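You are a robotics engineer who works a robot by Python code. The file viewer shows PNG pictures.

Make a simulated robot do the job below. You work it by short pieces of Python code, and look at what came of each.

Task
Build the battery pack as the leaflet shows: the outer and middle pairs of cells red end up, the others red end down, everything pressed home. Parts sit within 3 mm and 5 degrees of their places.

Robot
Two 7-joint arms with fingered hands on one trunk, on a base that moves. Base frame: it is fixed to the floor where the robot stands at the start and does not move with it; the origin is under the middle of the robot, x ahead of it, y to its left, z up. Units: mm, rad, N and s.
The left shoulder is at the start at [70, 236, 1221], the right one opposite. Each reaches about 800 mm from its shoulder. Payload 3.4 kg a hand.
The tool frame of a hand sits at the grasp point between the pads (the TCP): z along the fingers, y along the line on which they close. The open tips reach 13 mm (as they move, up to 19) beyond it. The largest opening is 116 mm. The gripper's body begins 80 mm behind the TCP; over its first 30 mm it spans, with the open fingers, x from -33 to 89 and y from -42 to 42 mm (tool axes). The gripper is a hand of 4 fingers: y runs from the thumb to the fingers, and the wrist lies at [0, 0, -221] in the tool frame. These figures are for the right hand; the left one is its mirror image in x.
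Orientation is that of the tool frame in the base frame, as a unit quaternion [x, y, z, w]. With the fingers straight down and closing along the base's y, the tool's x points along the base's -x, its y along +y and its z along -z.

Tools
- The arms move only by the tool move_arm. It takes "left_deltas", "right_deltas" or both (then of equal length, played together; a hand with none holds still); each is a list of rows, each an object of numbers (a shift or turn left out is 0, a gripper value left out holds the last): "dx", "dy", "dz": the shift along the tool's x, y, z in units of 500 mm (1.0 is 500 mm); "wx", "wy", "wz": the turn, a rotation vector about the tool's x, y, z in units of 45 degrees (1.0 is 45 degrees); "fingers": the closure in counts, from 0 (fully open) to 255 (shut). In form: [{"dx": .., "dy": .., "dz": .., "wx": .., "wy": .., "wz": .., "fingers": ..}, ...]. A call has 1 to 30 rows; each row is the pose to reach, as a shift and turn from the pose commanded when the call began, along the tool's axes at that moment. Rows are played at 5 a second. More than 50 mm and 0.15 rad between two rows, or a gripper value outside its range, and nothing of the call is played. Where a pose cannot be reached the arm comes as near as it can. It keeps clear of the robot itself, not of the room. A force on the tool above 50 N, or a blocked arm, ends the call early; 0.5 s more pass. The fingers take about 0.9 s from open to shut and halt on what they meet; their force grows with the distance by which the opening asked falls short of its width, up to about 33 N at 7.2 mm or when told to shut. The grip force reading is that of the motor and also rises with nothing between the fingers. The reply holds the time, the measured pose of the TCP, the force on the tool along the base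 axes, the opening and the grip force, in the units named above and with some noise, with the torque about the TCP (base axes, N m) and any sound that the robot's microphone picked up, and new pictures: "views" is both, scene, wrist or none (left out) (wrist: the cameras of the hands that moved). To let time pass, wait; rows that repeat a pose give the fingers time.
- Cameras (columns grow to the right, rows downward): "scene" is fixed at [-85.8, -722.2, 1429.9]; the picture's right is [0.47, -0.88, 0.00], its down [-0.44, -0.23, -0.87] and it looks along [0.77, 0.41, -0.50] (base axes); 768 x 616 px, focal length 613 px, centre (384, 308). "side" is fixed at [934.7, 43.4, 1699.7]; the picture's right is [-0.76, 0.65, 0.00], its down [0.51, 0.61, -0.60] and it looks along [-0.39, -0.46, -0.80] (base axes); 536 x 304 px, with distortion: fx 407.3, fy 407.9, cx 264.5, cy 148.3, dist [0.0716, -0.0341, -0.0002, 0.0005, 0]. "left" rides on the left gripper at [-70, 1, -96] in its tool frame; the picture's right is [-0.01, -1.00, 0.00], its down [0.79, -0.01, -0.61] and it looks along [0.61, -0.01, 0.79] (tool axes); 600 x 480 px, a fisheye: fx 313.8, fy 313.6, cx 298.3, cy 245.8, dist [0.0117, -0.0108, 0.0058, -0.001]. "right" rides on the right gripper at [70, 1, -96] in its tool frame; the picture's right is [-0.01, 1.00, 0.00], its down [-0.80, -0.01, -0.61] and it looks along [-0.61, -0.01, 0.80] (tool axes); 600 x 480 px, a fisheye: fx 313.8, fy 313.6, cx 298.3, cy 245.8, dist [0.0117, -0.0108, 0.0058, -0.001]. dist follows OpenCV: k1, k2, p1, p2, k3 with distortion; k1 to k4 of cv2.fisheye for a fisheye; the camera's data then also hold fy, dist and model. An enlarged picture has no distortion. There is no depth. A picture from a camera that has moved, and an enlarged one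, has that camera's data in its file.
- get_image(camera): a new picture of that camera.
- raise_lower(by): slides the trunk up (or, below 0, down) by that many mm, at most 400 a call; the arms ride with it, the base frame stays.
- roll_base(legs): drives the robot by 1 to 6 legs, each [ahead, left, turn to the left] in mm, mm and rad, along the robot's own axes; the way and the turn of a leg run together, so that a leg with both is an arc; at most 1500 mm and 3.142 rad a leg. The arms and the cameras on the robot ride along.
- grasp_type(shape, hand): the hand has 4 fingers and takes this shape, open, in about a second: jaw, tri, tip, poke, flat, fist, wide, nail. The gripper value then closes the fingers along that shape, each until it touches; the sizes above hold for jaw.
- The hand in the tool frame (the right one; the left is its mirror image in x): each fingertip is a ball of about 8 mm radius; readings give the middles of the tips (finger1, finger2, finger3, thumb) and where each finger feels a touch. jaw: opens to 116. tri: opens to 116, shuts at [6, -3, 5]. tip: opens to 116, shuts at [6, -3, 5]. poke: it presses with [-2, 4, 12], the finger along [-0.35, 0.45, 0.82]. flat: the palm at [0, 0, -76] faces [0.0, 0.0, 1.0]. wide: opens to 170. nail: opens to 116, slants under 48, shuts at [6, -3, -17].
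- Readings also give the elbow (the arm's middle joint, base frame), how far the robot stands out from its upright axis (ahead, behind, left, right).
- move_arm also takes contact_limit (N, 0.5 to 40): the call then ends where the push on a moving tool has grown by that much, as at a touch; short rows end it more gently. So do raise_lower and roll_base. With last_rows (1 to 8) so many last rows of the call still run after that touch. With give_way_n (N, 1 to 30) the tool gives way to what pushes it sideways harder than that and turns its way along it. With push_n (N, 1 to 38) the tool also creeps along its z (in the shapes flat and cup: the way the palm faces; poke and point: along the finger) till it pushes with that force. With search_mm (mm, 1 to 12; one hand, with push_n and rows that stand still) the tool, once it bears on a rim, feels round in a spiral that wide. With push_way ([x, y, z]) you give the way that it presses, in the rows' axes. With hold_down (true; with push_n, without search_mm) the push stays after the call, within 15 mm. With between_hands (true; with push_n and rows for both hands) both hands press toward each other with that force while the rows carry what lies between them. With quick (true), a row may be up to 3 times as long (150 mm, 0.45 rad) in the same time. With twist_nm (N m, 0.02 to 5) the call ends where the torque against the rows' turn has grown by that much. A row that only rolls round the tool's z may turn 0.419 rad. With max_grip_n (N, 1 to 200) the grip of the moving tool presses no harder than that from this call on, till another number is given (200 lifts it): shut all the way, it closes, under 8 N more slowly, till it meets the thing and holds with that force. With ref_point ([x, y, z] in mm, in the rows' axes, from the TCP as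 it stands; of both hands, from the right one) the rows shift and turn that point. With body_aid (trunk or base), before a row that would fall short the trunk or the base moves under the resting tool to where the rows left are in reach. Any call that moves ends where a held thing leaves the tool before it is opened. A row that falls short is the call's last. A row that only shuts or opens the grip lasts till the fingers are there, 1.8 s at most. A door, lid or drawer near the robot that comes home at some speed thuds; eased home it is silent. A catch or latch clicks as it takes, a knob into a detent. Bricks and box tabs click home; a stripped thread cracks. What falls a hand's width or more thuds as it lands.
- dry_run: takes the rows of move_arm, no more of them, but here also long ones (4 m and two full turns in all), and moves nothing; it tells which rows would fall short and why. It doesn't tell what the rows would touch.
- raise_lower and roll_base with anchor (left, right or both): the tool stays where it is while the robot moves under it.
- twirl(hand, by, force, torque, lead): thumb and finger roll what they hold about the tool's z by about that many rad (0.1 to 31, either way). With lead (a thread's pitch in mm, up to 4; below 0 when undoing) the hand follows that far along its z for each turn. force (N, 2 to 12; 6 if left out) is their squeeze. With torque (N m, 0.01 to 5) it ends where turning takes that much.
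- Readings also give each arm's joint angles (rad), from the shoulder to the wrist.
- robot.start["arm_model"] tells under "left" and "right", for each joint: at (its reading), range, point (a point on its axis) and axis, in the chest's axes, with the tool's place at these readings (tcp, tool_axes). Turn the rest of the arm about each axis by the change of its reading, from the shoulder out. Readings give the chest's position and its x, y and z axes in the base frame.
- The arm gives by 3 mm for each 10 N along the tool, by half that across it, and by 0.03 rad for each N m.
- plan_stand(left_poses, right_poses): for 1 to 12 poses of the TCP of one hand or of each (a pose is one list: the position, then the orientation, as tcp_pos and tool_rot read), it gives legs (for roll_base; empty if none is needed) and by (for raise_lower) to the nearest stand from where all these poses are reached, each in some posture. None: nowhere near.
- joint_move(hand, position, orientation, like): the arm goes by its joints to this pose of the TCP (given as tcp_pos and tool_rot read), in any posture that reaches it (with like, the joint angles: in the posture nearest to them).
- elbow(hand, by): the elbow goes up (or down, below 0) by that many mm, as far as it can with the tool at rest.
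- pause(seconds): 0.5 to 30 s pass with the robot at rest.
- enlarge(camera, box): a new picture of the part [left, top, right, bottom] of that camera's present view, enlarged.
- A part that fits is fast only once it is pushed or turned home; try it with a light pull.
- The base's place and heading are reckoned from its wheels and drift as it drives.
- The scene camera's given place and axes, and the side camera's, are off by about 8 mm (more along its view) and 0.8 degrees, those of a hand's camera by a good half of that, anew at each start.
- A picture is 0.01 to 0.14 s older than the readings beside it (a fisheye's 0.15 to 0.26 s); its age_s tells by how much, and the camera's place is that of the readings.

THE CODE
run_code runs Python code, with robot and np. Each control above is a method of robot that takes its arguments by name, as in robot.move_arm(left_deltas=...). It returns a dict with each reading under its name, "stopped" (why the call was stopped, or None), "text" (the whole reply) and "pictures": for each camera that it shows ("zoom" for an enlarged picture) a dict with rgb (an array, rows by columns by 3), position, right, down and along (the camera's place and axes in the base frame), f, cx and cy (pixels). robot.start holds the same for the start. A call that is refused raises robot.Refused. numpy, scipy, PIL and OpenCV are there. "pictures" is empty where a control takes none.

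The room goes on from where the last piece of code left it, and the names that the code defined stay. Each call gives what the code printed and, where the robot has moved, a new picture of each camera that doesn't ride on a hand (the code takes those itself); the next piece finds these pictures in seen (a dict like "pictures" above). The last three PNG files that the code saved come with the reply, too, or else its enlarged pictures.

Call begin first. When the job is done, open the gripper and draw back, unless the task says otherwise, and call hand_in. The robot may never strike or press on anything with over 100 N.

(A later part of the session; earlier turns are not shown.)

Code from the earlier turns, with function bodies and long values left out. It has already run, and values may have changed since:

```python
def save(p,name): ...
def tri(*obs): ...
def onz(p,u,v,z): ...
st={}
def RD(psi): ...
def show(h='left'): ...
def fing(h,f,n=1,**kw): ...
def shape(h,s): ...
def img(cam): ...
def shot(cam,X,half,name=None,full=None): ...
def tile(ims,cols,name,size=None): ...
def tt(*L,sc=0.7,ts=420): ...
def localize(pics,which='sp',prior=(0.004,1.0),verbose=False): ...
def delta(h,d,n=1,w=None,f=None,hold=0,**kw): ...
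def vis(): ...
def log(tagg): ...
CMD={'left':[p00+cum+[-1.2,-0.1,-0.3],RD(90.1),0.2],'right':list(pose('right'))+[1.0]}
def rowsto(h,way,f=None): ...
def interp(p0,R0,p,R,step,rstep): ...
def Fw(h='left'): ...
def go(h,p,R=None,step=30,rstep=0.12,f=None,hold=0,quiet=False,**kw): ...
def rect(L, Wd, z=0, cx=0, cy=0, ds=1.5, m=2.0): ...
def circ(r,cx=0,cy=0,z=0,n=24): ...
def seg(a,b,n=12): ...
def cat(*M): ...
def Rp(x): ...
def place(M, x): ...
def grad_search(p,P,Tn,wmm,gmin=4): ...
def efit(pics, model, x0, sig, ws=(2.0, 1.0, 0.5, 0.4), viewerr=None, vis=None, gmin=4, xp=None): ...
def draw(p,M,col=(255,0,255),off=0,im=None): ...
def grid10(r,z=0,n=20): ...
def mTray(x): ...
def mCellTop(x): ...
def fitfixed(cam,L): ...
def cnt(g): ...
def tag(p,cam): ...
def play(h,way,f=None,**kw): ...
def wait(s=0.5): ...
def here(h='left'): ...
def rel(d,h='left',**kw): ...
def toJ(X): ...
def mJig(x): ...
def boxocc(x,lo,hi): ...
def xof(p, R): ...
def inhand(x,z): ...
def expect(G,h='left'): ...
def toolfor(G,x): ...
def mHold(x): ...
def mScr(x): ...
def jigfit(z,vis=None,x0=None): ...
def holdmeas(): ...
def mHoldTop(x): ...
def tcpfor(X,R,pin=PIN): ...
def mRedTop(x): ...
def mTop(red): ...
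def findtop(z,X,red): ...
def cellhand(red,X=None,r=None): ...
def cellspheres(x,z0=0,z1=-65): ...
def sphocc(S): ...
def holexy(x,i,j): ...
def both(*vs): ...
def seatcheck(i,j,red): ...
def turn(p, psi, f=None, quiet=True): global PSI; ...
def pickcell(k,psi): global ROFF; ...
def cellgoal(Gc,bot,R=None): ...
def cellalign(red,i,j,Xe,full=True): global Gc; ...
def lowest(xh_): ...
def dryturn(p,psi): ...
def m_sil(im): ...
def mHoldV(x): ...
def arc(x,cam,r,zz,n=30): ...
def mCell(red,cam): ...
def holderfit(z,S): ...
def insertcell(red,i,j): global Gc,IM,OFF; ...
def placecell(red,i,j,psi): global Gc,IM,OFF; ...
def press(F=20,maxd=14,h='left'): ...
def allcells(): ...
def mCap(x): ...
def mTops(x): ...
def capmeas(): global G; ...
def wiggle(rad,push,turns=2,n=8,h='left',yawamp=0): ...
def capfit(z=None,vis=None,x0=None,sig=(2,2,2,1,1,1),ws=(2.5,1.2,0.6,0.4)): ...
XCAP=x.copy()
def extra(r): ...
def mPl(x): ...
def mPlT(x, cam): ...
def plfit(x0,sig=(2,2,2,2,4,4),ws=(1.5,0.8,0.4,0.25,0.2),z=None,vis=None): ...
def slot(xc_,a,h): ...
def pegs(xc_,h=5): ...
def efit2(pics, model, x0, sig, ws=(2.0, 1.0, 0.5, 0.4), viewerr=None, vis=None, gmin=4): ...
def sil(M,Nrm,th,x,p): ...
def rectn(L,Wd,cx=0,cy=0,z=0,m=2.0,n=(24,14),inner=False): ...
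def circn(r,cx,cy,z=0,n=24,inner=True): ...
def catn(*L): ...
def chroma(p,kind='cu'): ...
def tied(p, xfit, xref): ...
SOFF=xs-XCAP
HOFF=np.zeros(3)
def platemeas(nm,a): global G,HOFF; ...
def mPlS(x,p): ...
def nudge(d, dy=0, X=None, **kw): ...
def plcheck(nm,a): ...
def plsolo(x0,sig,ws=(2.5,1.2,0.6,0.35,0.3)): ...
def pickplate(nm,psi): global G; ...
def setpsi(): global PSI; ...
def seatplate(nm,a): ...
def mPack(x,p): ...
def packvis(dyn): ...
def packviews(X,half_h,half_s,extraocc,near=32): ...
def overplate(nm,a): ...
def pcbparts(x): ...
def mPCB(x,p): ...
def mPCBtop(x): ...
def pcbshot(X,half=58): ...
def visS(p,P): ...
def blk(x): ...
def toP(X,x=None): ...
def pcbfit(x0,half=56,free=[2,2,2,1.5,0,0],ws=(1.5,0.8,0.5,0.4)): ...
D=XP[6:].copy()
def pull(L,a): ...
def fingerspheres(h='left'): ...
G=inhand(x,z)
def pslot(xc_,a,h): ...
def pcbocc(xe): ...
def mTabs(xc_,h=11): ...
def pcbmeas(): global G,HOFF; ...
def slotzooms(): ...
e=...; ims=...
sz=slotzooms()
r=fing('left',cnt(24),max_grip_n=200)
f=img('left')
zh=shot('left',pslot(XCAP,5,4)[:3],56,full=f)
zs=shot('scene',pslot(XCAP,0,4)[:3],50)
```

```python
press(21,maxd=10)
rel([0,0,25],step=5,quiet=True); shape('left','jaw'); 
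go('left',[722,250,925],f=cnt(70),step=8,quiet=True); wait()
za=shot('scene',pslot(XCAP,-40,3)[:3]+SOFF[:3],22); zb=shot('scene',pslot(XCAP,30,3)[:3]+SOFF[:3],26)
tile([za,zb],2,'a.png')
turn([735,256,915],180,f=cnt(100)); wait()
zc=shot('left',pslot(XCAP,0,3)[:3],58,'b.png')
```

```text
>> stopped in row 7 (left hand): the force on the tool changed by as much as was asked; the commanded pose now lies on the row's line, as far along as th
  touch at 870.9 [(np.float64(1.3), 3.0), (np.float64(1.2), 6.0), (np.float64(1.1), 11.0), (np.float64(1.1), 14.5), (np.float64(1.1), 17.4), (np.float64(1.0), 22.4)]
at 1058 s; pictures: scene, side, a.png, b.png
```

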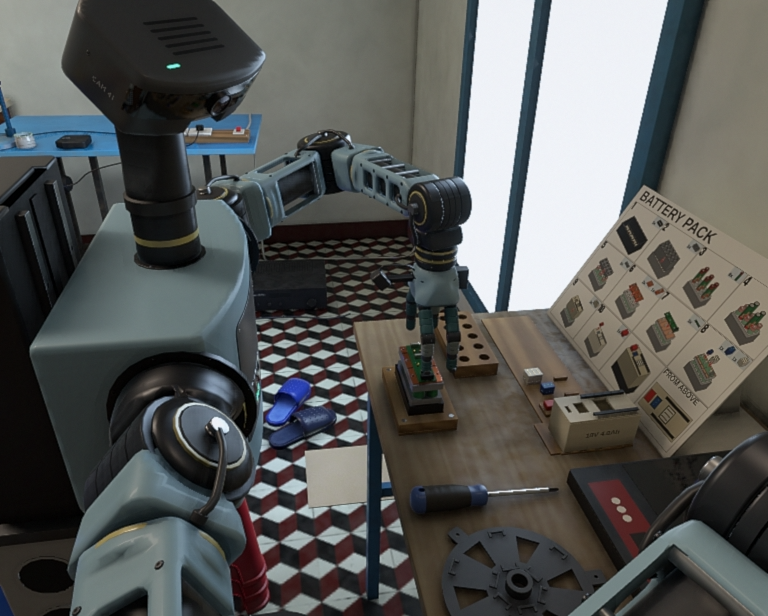

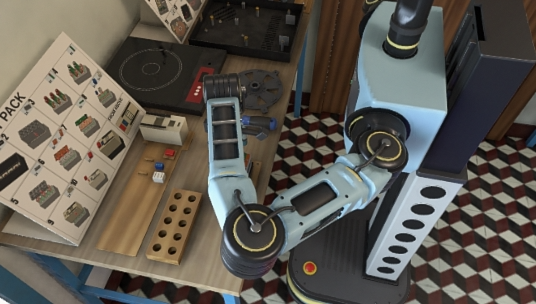

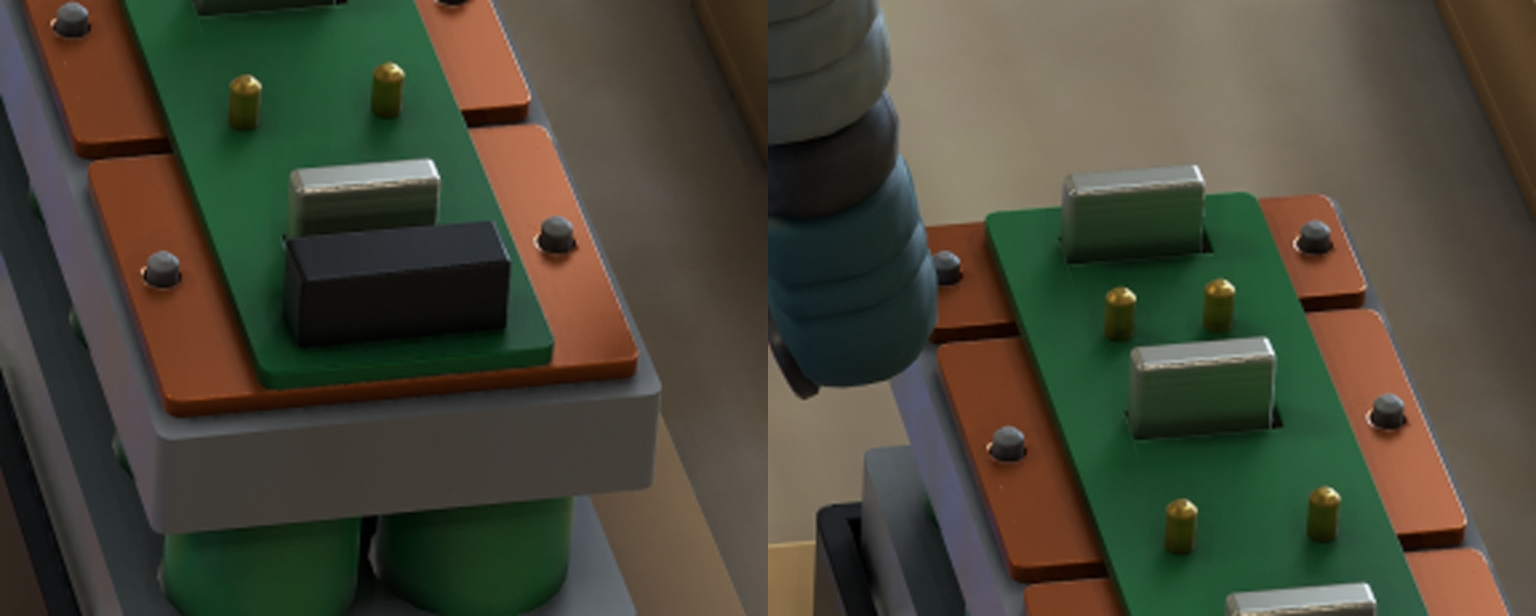

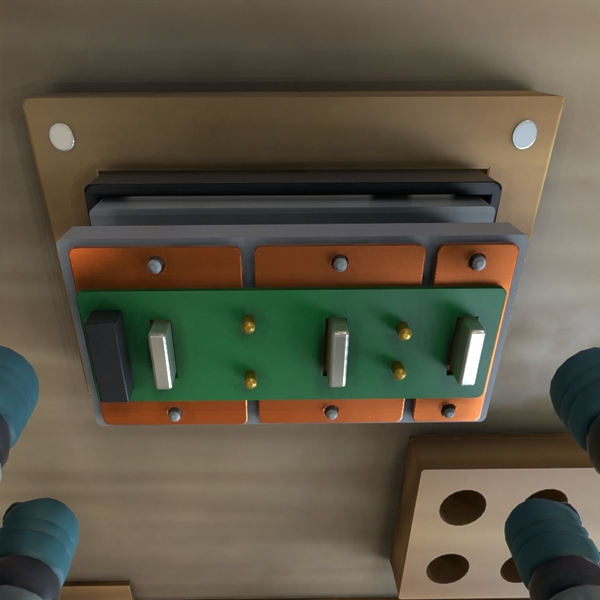

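```python
XPB=np.r_[pslot(XCAP,10,3.6),D]
def mPCBo(x,p):
    xp,xm,w=x[6:9]; M,Nn=catn(rectn(xp+xm,w,cx=(xp-xm)/2,m=2.5,n=(50,18))); return sil(M,Nn,1.6,x,p)
def tabocc(x): return [boxocc(x[:6],[a-2.6,-7.3,0],[a+2.6,7.3,8.2]) for a in(30,0,-40)]
def pcbseat(z,x0,extra_=(),free=[1.5,1.5,1.5,1,0,0]):
    v=both(visS,blk(x0),*tabocc(x0),*extra_)
    return efit2([chroma(z,'green')],mPCBo,x0,list(free)+[0]*6,ws=(1.5,0.8,0.45,0.3),vis=v,gmin=2)
VW=[]
def view():
    f=img('left'); z=shot('left',pslot(XCAP,0,3)[:3],58,full=f); z['S']=fingerspheres()
    x=pcbseat(z,XPB); q=efit.q
    zz=[tied(shot('left',x[:3]+Rp(x)@[a,0,3],13,full=f),x,XPB) for a in(15,-20)]
    print(x[:4]-XPB[:4],q); VW.append((tied(z,x,XPB),zz))
view()
turn([722,245,915],91,f=cnt(80)); wait(); view()
turn([712,256,915],0,f=cnt(100)); wait(); view()
def mPins(x,a,b,r=1.35,h=0): return place(cat(circ(r,a,b,h,16),circ(r,a,-b,h,16)),x)
ims=[]
for z,zz in VW:
    for p,(a,b) in zip(zz,[(15,4.95),(-20,6.95)]):
        ims.append(draw(p,mPins(XPB,a,b,0.5,5),(0,255,255),im=draw(p,mPins(XPB,a,b))))
tile([ims[i] for i in(0,2,4,1,3,5)],3,'a.png',0.9)
```

```text
[ 0.65 -0.5  -0.09 -0.07] ([115], 0.96)
[-0.35  0.04 -0.74  0.07] ([119], 0.72)
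[ 0.45  0.37  0.24 -0.16] ([116], 0.82)
at 1065 s; pictures: scene, side, a.png
```

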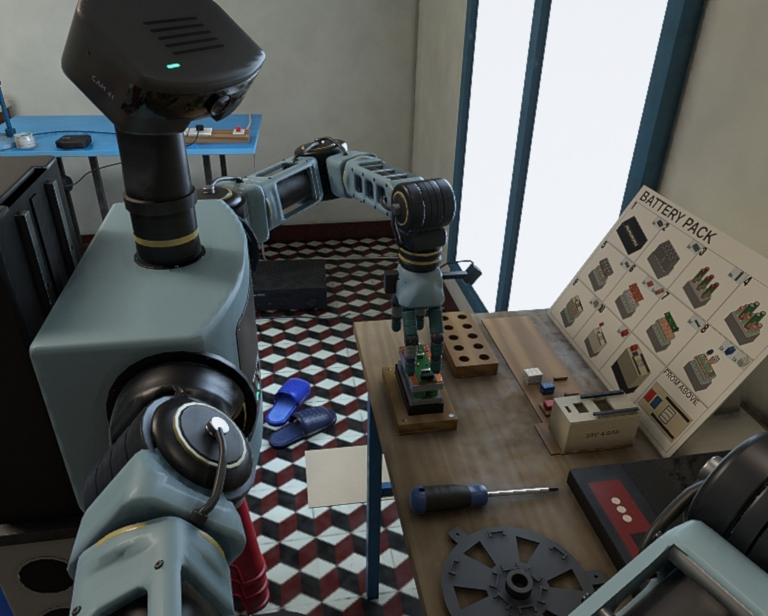

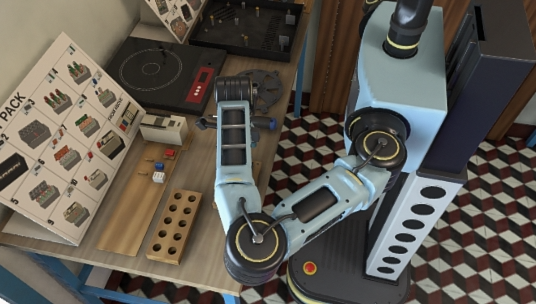

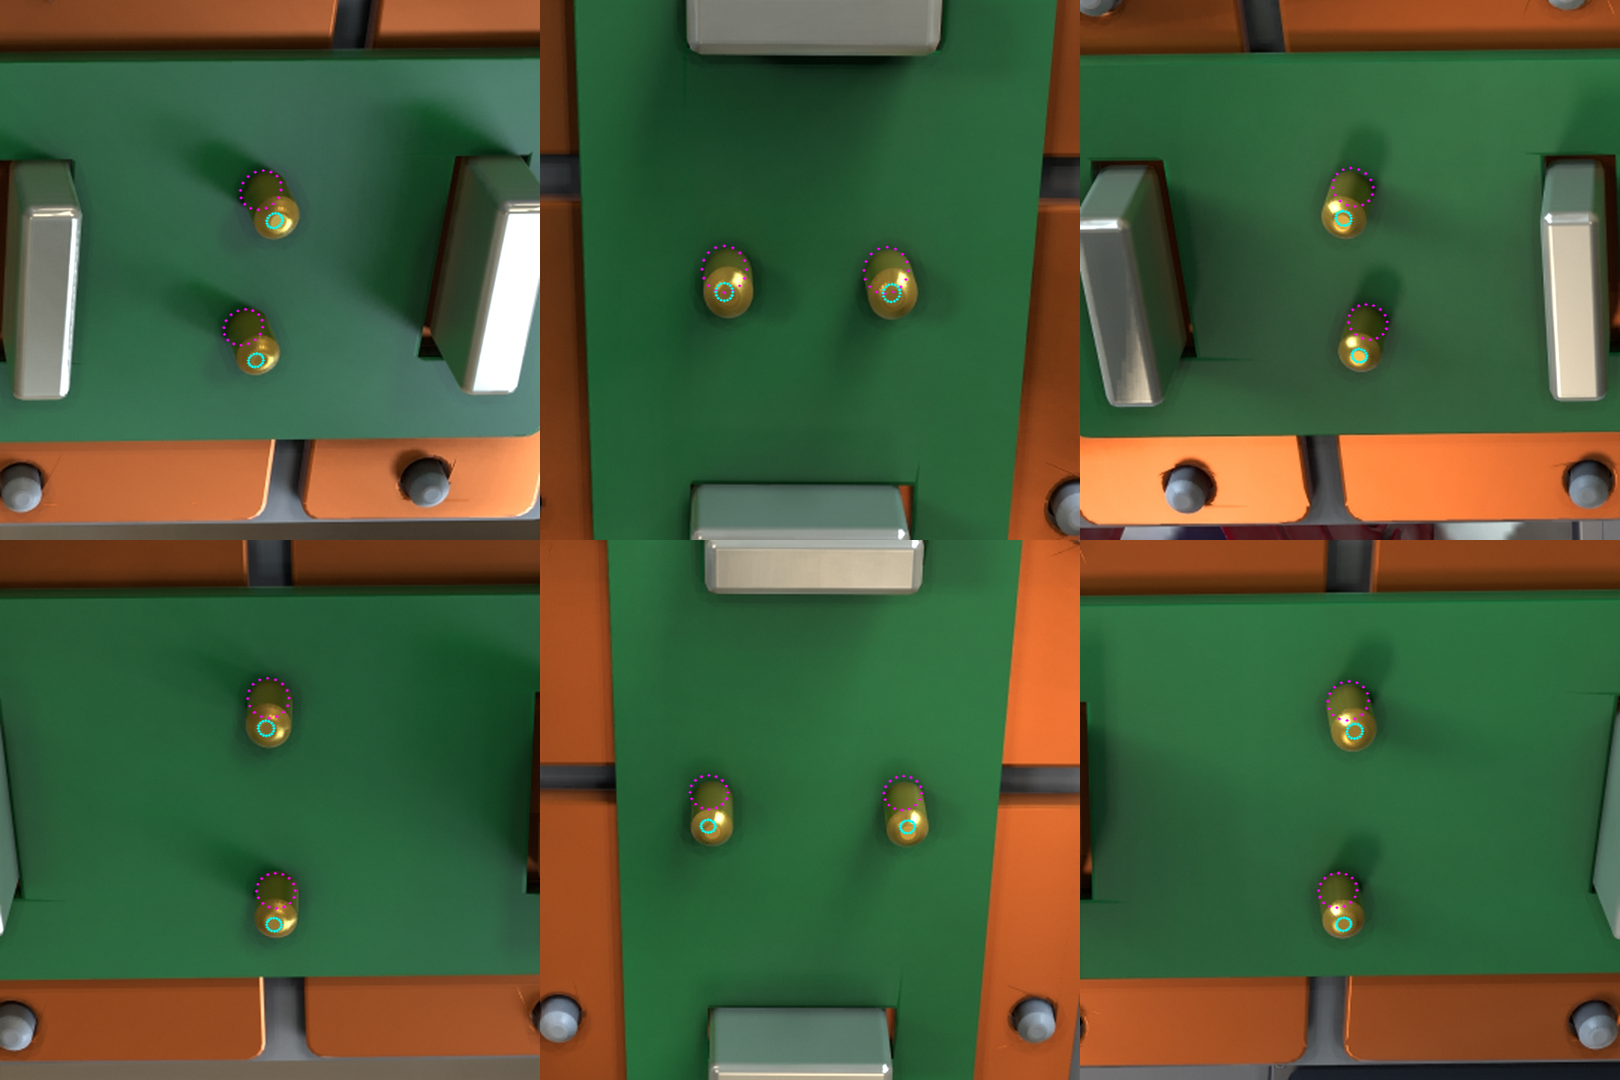

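```python
go('left',here()+[30,0,20],step=15,quiet=True)
turn([945,270,880],0,f=cnt(70)); wait()
f=img('left'); BW=[shot('left',[924,282,818],24,full=f)]; BB=[shot('left',[937,250,816],22,full=f)]
turn([925,300,865],-85); wait()
f=img('left'); BW.append(shot('left',[924,282,818],24,full=f)); BB.append(shot('left',[937,250,816],22,full=f))
go('left',[925,325,865],step=12,quiet=True); wait()
f=img('left'); BW.append(shot('left',[924,282,818],24,full=f)); BB.append(shot('left',[937,250,816],22,full=f))
tile(BW+BB,3,'a.png',0.9); show(); print(st['left_joint angles'])
```

```text
left p [925.32 323.99 865.1 ] yaw -84.7 z [ 0. -0. -1.] F [0.68 0.23 0.  ] gap 69.4 grip 0.0 stop None
[1.531, 0.693, -1.511, 1.312, -1.609, 1.59, -2.443]
at 1073 s; pictures: scene, side, a.png
```

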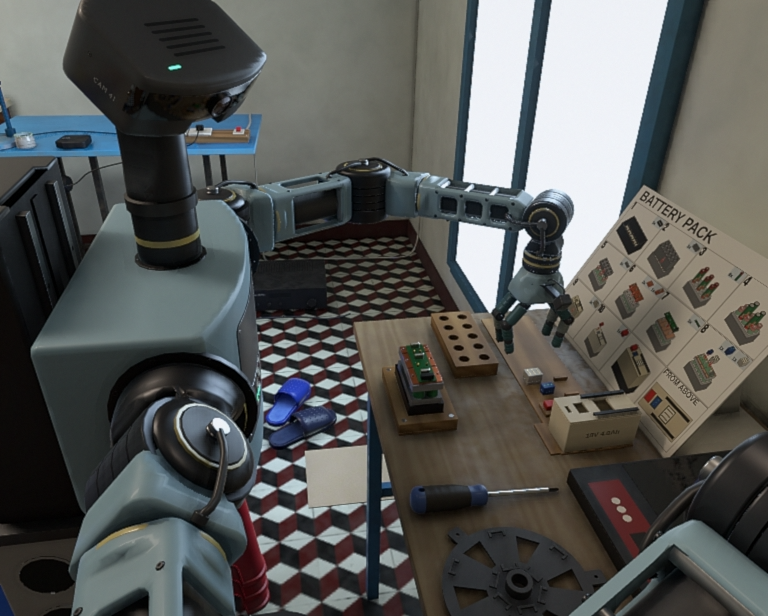

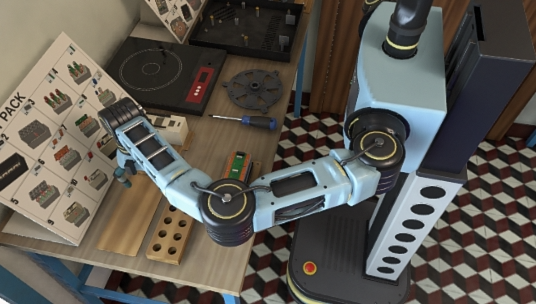

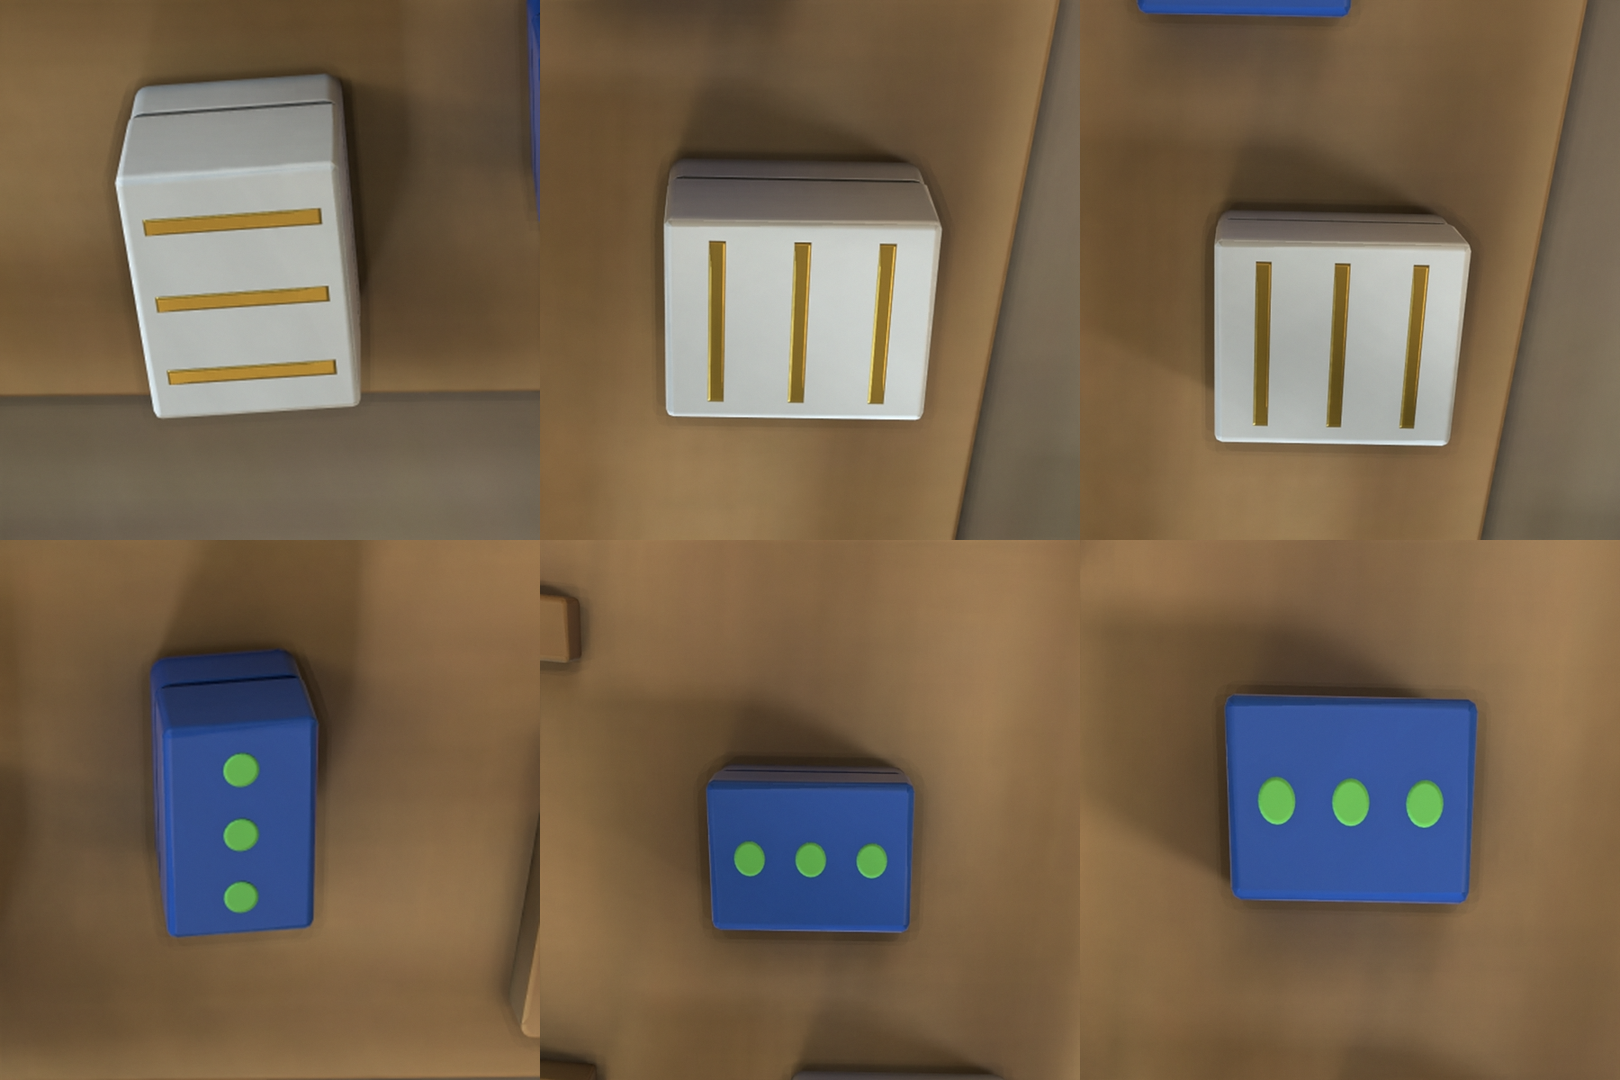

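```python
def boxsil(x,p,L,Wd,H,r=0.7,npts=14,z0=0,m=1.5):
    # silhouette of a rounded box, top centre at the origin (z0)
    xr=p.get('xref',x); c=(p['position']-np.array(xr[:3]))@Rp(xr); ctr=np.array([0,0,z0-H/2]); c=c-ctr
    hs=np.array([L,Wd,H])/2; P=[];Tn=[]
    hr=p.setdefault('hsref',{}).setdefault((round(L/6),round(Wd/6),round(H/30)),hs.copy())
    for ax in range(3):
        a,b=[k for k in range(3) if k!=ax]
        for sa in(-1,1):
            for sb in(-1,1):
                fa=sa*c[a]>hr[a]-r; fb=sb*c[b]>hr[b]-r
                if fa==fb: continue
                e=np.zeros(3); e[a]=sa*(hs[a]-r); e[b]=sb*(hs[b]-r); t=np.zeros(3); t[ax]=1
                nn=np.cross(t,c-e); nn/=np.linalg.norm(nn)
                if nn[a]*sa+nn[b]*sb<0: nn=-nn
                s=np.linspace(-1,1,npts)[:,None]*(hs[ax]-m)
                P.append(e+r*nn+ctr+s*t); Tn.append(np.tile(t,(npts,1)))
    return np.vstack(P),np.vstack(Tn)
def featW(x): return cat(*[rectn(x[11],x[10],cx=k*x[9],z=0.1,m=0.45,n=(3,14))[0] for k in(-1,0,1)])
def featB(x): return cat(*[circ(x[10],k*x[9],0,0.15,20) for k in(-1,0,1)])
def mWh(x,p): return place(cat(boxsil(x,p,*x[6:9]),featW(x)),x)
def mBl(x,p): return place(cat(boxsil(x,p,*x[6:9]),featB(x)),x)
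def mWhF(x,p): return place(featW(x),x)
def mBlF(x,p): return place(featB(x),x)
s=1/0.9
Xw,e=tri((BW[0],243*s,299*s),(BW[1],(799-540)*s,322*s),(BW[2],(1338-1080)*s,345*s)); print(Xw,e)
Xb,e=tri((BB[0],240*s,(834-540)*s),(BB[1],(810-540)*s,(859-540)*s),(BB[2],(1351-1080)*s,(802-540)*s)); print(Xb,e)
xw=np.r_[Xw,5,0,0,24.5,19.5,17,7.6,15.8,1.5]; xbl=np.r_[Xb,5,0,0,19.5,12.5,14,5.9,1.55,0]
xw=efit2(BW,mWhF,xw,[1,1,1,2,0,0,0,0,0,0.3,0.5,0.3],ws=(0.7,0.5,0.3),viewerr=0.6); print(xw,efit.q,efit.off)
xw=efit2(BW,mWh,xw,[1,1,1,2,0,0,1,1,1.5,0.3,0.5,0.3],ws=(0.9,0.6,0.3),viewerr=0.6); print(xw,efit.q,efit.off); ow=efit.off
xbl=efit2(BB,mBlF,xbl,[1,1,1,2,0,0,0,0,0,0.3,0.3,0],ws=(0.9,0.5,0.3),viewerr=0.6); print(xbl,efit.q,efit.off)
xbl=efit2(BB,mBl,xbl,[1,1,1,2,0,0,1,1,1.5,0.3,0.3,0],ws=(0.9,0.6,0.3),viewerr=0.6); print(xbl,efit.q,efit.off); ob=efit.off
tile([draw(p,mWh(xw,p),off=o) for p,o in zip(BW,ow)]+[draw(p,mBl(xbl,p),off=o) for p,o in zip(BB,ob)],3,'a.png',0.9)
```

```text
[924.09 284.7  821.35] [0.3, 0.8, 0.7]
[936.9  252.02 817.97] [0.2, 0.7, 0.7]
[924.13 284.43 821.43   4.66   0.     0.    24.5   19.5   17.     7.85  15.67   1.54] ([102, 102, 87], 0.87) [[ 0.19 -0.36 -0.13]
 [-0.23  0.21  0.33]
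 [ 0.02  0.25 -0.24]]
[924.18 284.33 821.54   4.63   0.     0.    25.43  19.56  13.26   7.84  15.64   1.57] ([186, 186, 145], 0.88) [[ 0.19 -0.45 -0.09]
 [-0.25  0.17  0.28]
 [ 0.04  0.32 -0.23]]
[936.91 252.03 817.99   4.88   0.     0.    19.5   12.5   14.     5.89   1.46   0.  ] ([60, 60, 60], 1.0) [[ 0.19  0.11 -0.1 ]
 [-0.31  0.59  0.21]
 [ 0.12 -0.7  -0.12]]
[936.93 252.04 818.24   4.9    0.     0.    19.55  12.7   15.79   5.88   1.46   0.  ] ([144, 143, 116], 0.96) [[ 0.18  0.11  0.13]
 [-0.3   0.6   0.32]
 [ 0.12 -0.71 -0.54]]
at 1073 s; pictures: a.png
```

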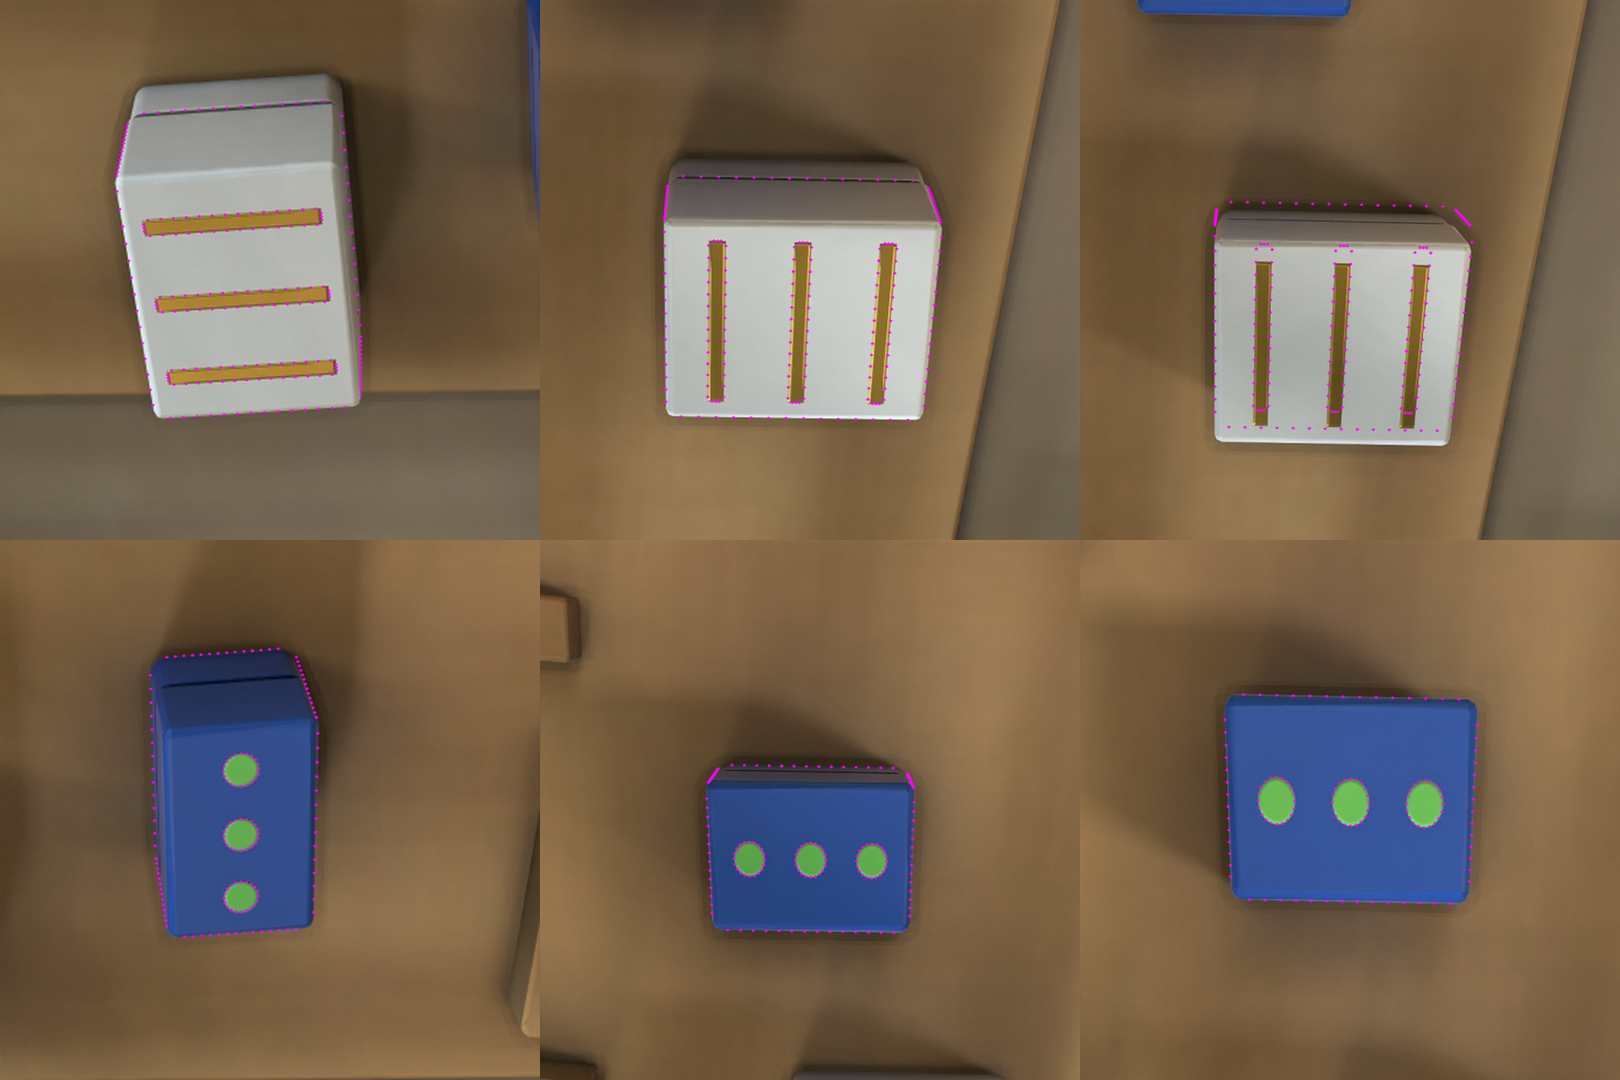

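```python
xw[8]=18.6
for p in BW: p.pop('hsref',None)
xw=efit2(BW[:2],mWh,xw,[1,1,1,2,0,0,1,1,1.0,0.3,0.5,0.3],ws=(0.4,0.3),viewerr=0.6); print(xw,efit.q)
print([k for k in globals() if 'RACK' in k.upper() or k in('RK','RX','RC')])
f=img('left'); zr=shot('left',[880,330,825],45,full=f); zs=shot('scene',[880,330,825],45)
tile([zr,zs],2,'a.png'); save(f,'b.png')
```

```text
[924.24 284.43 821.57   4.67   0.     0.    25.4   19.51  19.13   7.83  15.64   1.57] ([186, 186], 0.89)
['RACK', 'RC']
at 1073 s; pictures: a.png, b.png
```

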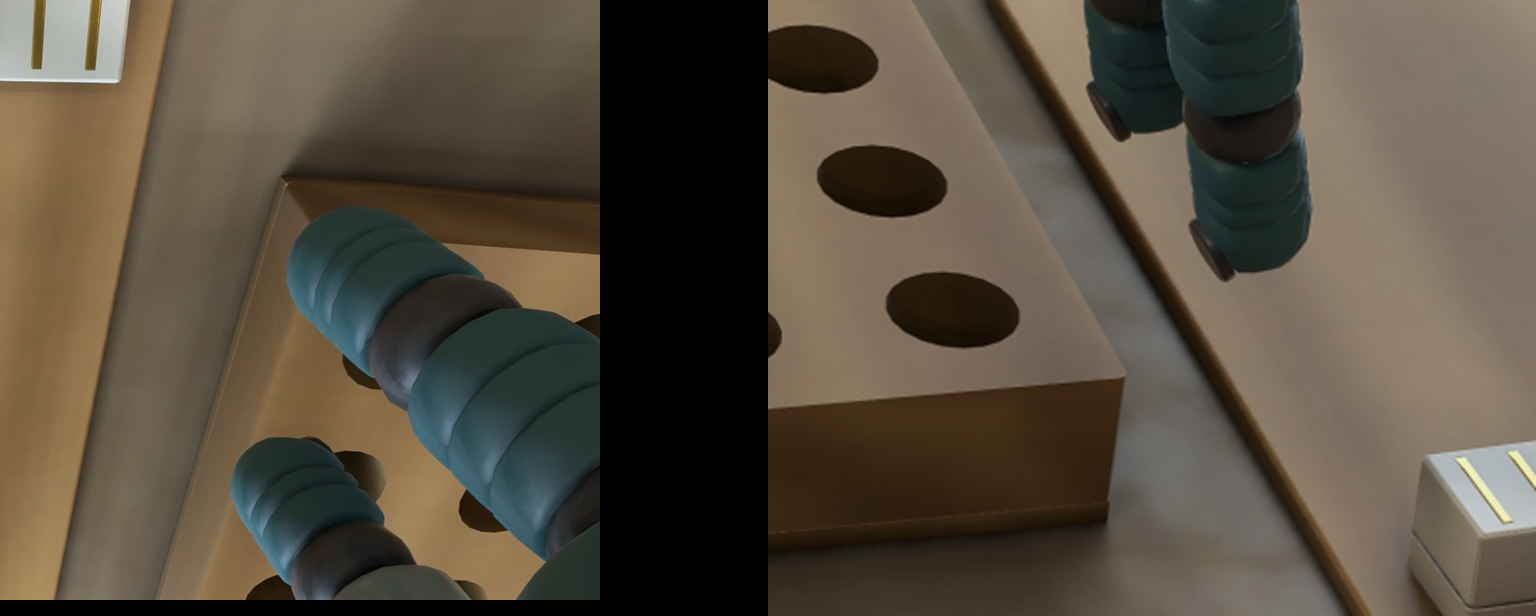

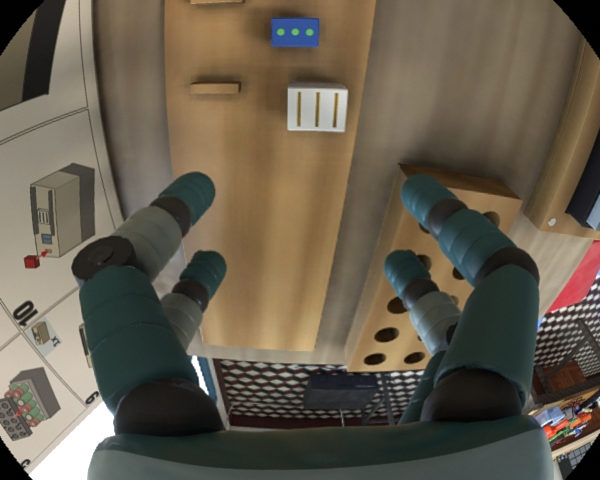

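```python
cr=onz(zr,283,177,799); print('rack corner',cr, 'top via scene',[onz(zs,356,376,zz)-onz(zs,338,521,801) for zz in(825,828,831)])
def spheres_at(p,R,gap):
    tips=[[sx*19,sy*(gap/2+8),5] for sx in(-1,1) for sy in(-1,1)]
    old=(CMD['left'],st['left_fingertips']); CMD['left']=[p,R,0]; st['left_fingertips']=tips
    S=fingerspheres(); CMD['left'],st['left_fingertips']=old; return S
PINC=np.array([-19,0.5,4.8])
R=RD(xw[3]-90); tp=tcpfor(xw[:3]+[0,0,-4.5],R,PINC)
lo=np.array([800,cr[1]-2,799]); hi=np.array([cr[0],490,829])
print('clear',min(np.linalg.norm(np.maximum(0,np.maximum(lo-c,c-hi)))-r_ for c,r_ in spheres_at(tp,R,33)))
go('left',tp+[0,0,32],R,step=10,quiet=True,f=cnt(45)); go('left',tp+[0,0,17],R,step=4,f=cnt(33)); setpsi(); wait()
def blkfit(x0,mF,mA,half=20,free=[1.5,1.5,1.5,2,0,0]):
    z=pcbshot(x0[:3]+[0,0,-4],half); fr=list(free)+[0]*6; best=None
    for d in[(0,0),(1.2,0),(-1.2,0),(0,1.2),(0,-1.2)]:
        x1=x0.copy(); x1[:2]+=d
        x=efit2([z],mA,x1,fr,ws=(1.0,0.6,0.4,0.3),vis=visS,gmin=3); sc=efit.q[0][0]*efit.q[1]
        if best is None or sc>best[0]: best=(sc,x,efit.q)
    efit.q=best[2]; return best[1],z
x,z=blkfit(xw,mWhF,mWh); print(x[:4],efit.q,'pinch in block frame',toP(z['pt']+z['Rt']@PINC,x))
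tile([draw(z,mWh(x,z)),shot('scene',x[:3]+[-15,15,10],55)],2,'a.png')
```

```text
rack corner [873.09 314.23 799.  ] top via scene [array([ 0.25,  1.56, 24.  ]), array([-1.47, -2.57, 27.  ]), array([-3.18, -6.71, 30.  ])]
clear 1.9468665056579013
left p [922.64 304.52 839.7 ] yaw -85.2 z [ 0.  0. -1.] F [-0.21 -0.6  -0.1 ] gap 33.3 grip 0.0 stop None
[924.07 284.35 821.29   4.56] ([186], 0.87) pinch in block frame [ 0.19  0.06 12.81]
at 1076 s; pictures: scene, side, a.png
```

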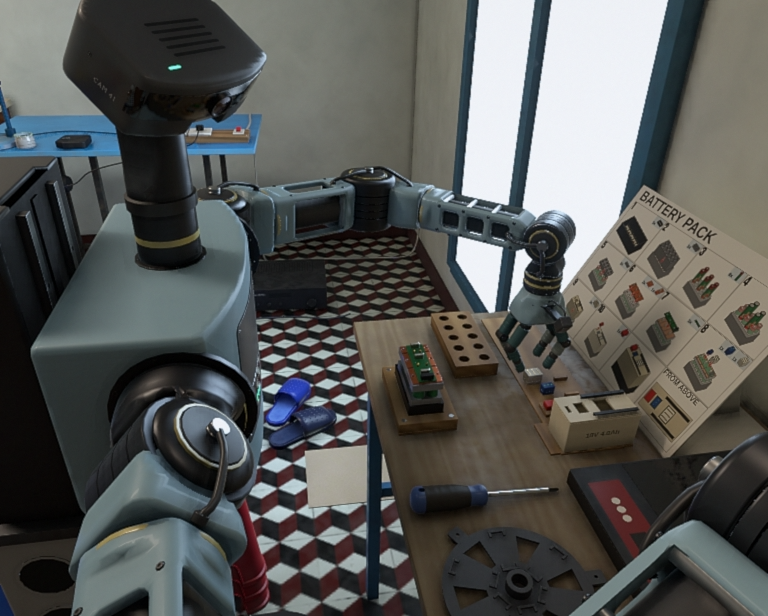

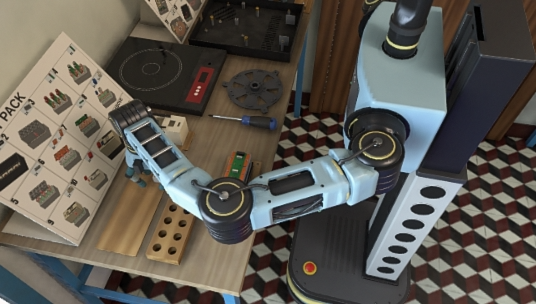

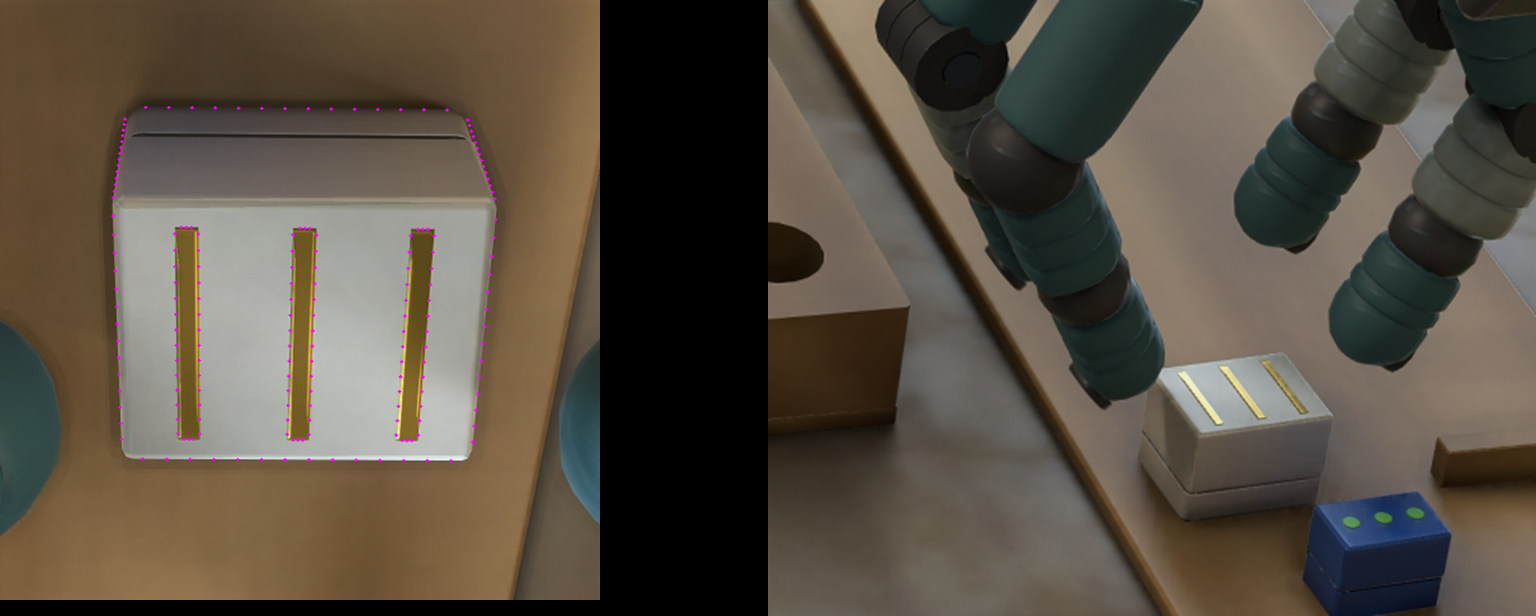

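```python
r=rel([0,0,-17.6],step=2,contact_limit=2.5); assert not r['stopped']; wait()
x,z=blkfit(x); print(x[:4],efit.q,'pinch in block frame',toP(z['pt']+z['Rt']@PINC,x))
r=fing('left',cnt(18),max_grip_n=7); r=wait(); show(); print(st['left_fingertips'],r.get('left_touch'))
x,z=blkfit(x,free=[1.5,1.5,1,2,2,2]); print(x[:6],efit.q,'pinch in block frame',toP(z['pt']+z['Rt']@PINC,x)); G=inhand(x,z)
r=rel([0,0,12],step=3); wait()
x,z=blkfit(np.r_[expect(G),x[6:]],free=[1.5,1.5,1,2,2,2]); print(x[:6],efit.q,'pinch in block frame',toP(z['pt']+z['Rt']@PINC,x)); G=inhand(x,z)
tile([draw(z,mWh(x,z)),shot('scene',x[:3]+[-5,5,0],40)],2,'a.png')
```

```text
left p [922.3 304.4 822.1] yaw -85.2 z [ 0. -0. -1.] F [0.52 0.36 0.8 ] gap 33.4 grip 0.0 stop None
Traceback (most recent call last):
  File "code118", line 2, in <module>
    x,z=blkfit(x); print(x[:4],efit.q,'pinch in block frame',toP(z['pt']+z['Rt']@PINC,x))
        ~~~~~~^^^
TypeError: blkfit() missing 2 required positional arguments: 'mF' and 'mA'
at 1079 s; pictures: scene, side
```

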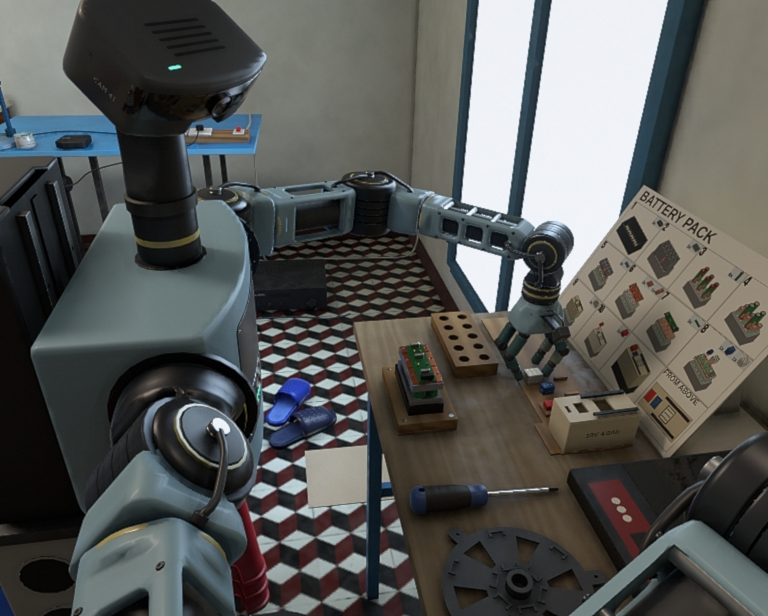

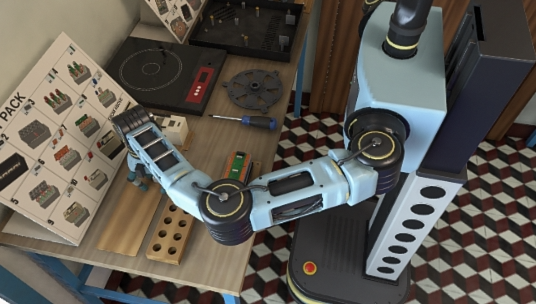

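```python
x,z=blkfit(x,mWhF,mWh); g=toP(z['pt']+z['Rt']@PINC,x); print(x[:4],efit.q,'pinch in block frame',g)
assert abs(g[0])<1.5 and abs(g[1])<1.5 and -7<g[2]<-3
r=fing('left',cnt(18),max_grip_n=7); r=wait(); show(); print(st['left_fingertips'],r.get('left_touch'))
x,z=blkfit(x,mWhF,mWh,free=[1.5,1.5,1,2,2,2]); print(x[:6],efit.q,'pinch in block frame',toP(z['pt']+z['Rt']@PINC,x)); G=inhand(x,z)
r=rel([0,0,12],step=3); wait()
x,z=blkfit(np.r_[expect(G),x[6:]],mWhF,mWh,free=[1.5,1.5,1,2,2,2]); print(x[:6],efit.q,'pinch in block frame',toP(z['pt']+z['Rt']@PINC,x)); G=inhand(x,z)
tile([draw(z,mWh(x,z)),shot('scene',x[:3]+[-5,5,0],40)],2,'a.png')
```

```text
[924.11 284.62 820.28   4.62] ([186], 0.8) pinch in block frame [ 0.14 -0.19 -3.83]
left p [922.16 304.38 822.  ] yaw -85.2 z [ 0.  0. -1.] F [0.56 0.07 0.1 ] gap 19.7 grip 6.6 stop None
[[-18.6, 17.4, 5.5], [19.0, 6.6, 1.4], [18.6, -7.8, 0.9], [-18.4, -18.9, 4.3]] [[-18.9, 12.9, 5.4], None, None, [-18.6, -12.8, 5.1]]
[923.69 284.47 820.55   4.66   0.29   0.16] ([180], 0.85) pinch in block frame [ 0.58 -0.1  -4.11]
left p [921.67 303.25 832.5 ] yaw -85.2 z [ 0.  0. -1.] F [ 0.04 -0.28  0.  ] gap 19.7 grip 6.5 stop None
[923.69 284.47 832.59   4.64   0.13   0.03] ([181], 0.86) pinch in block frame [ 0.57 -0.09 -4.11]
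at 1083 s; pictures: scene, side, a.png
```

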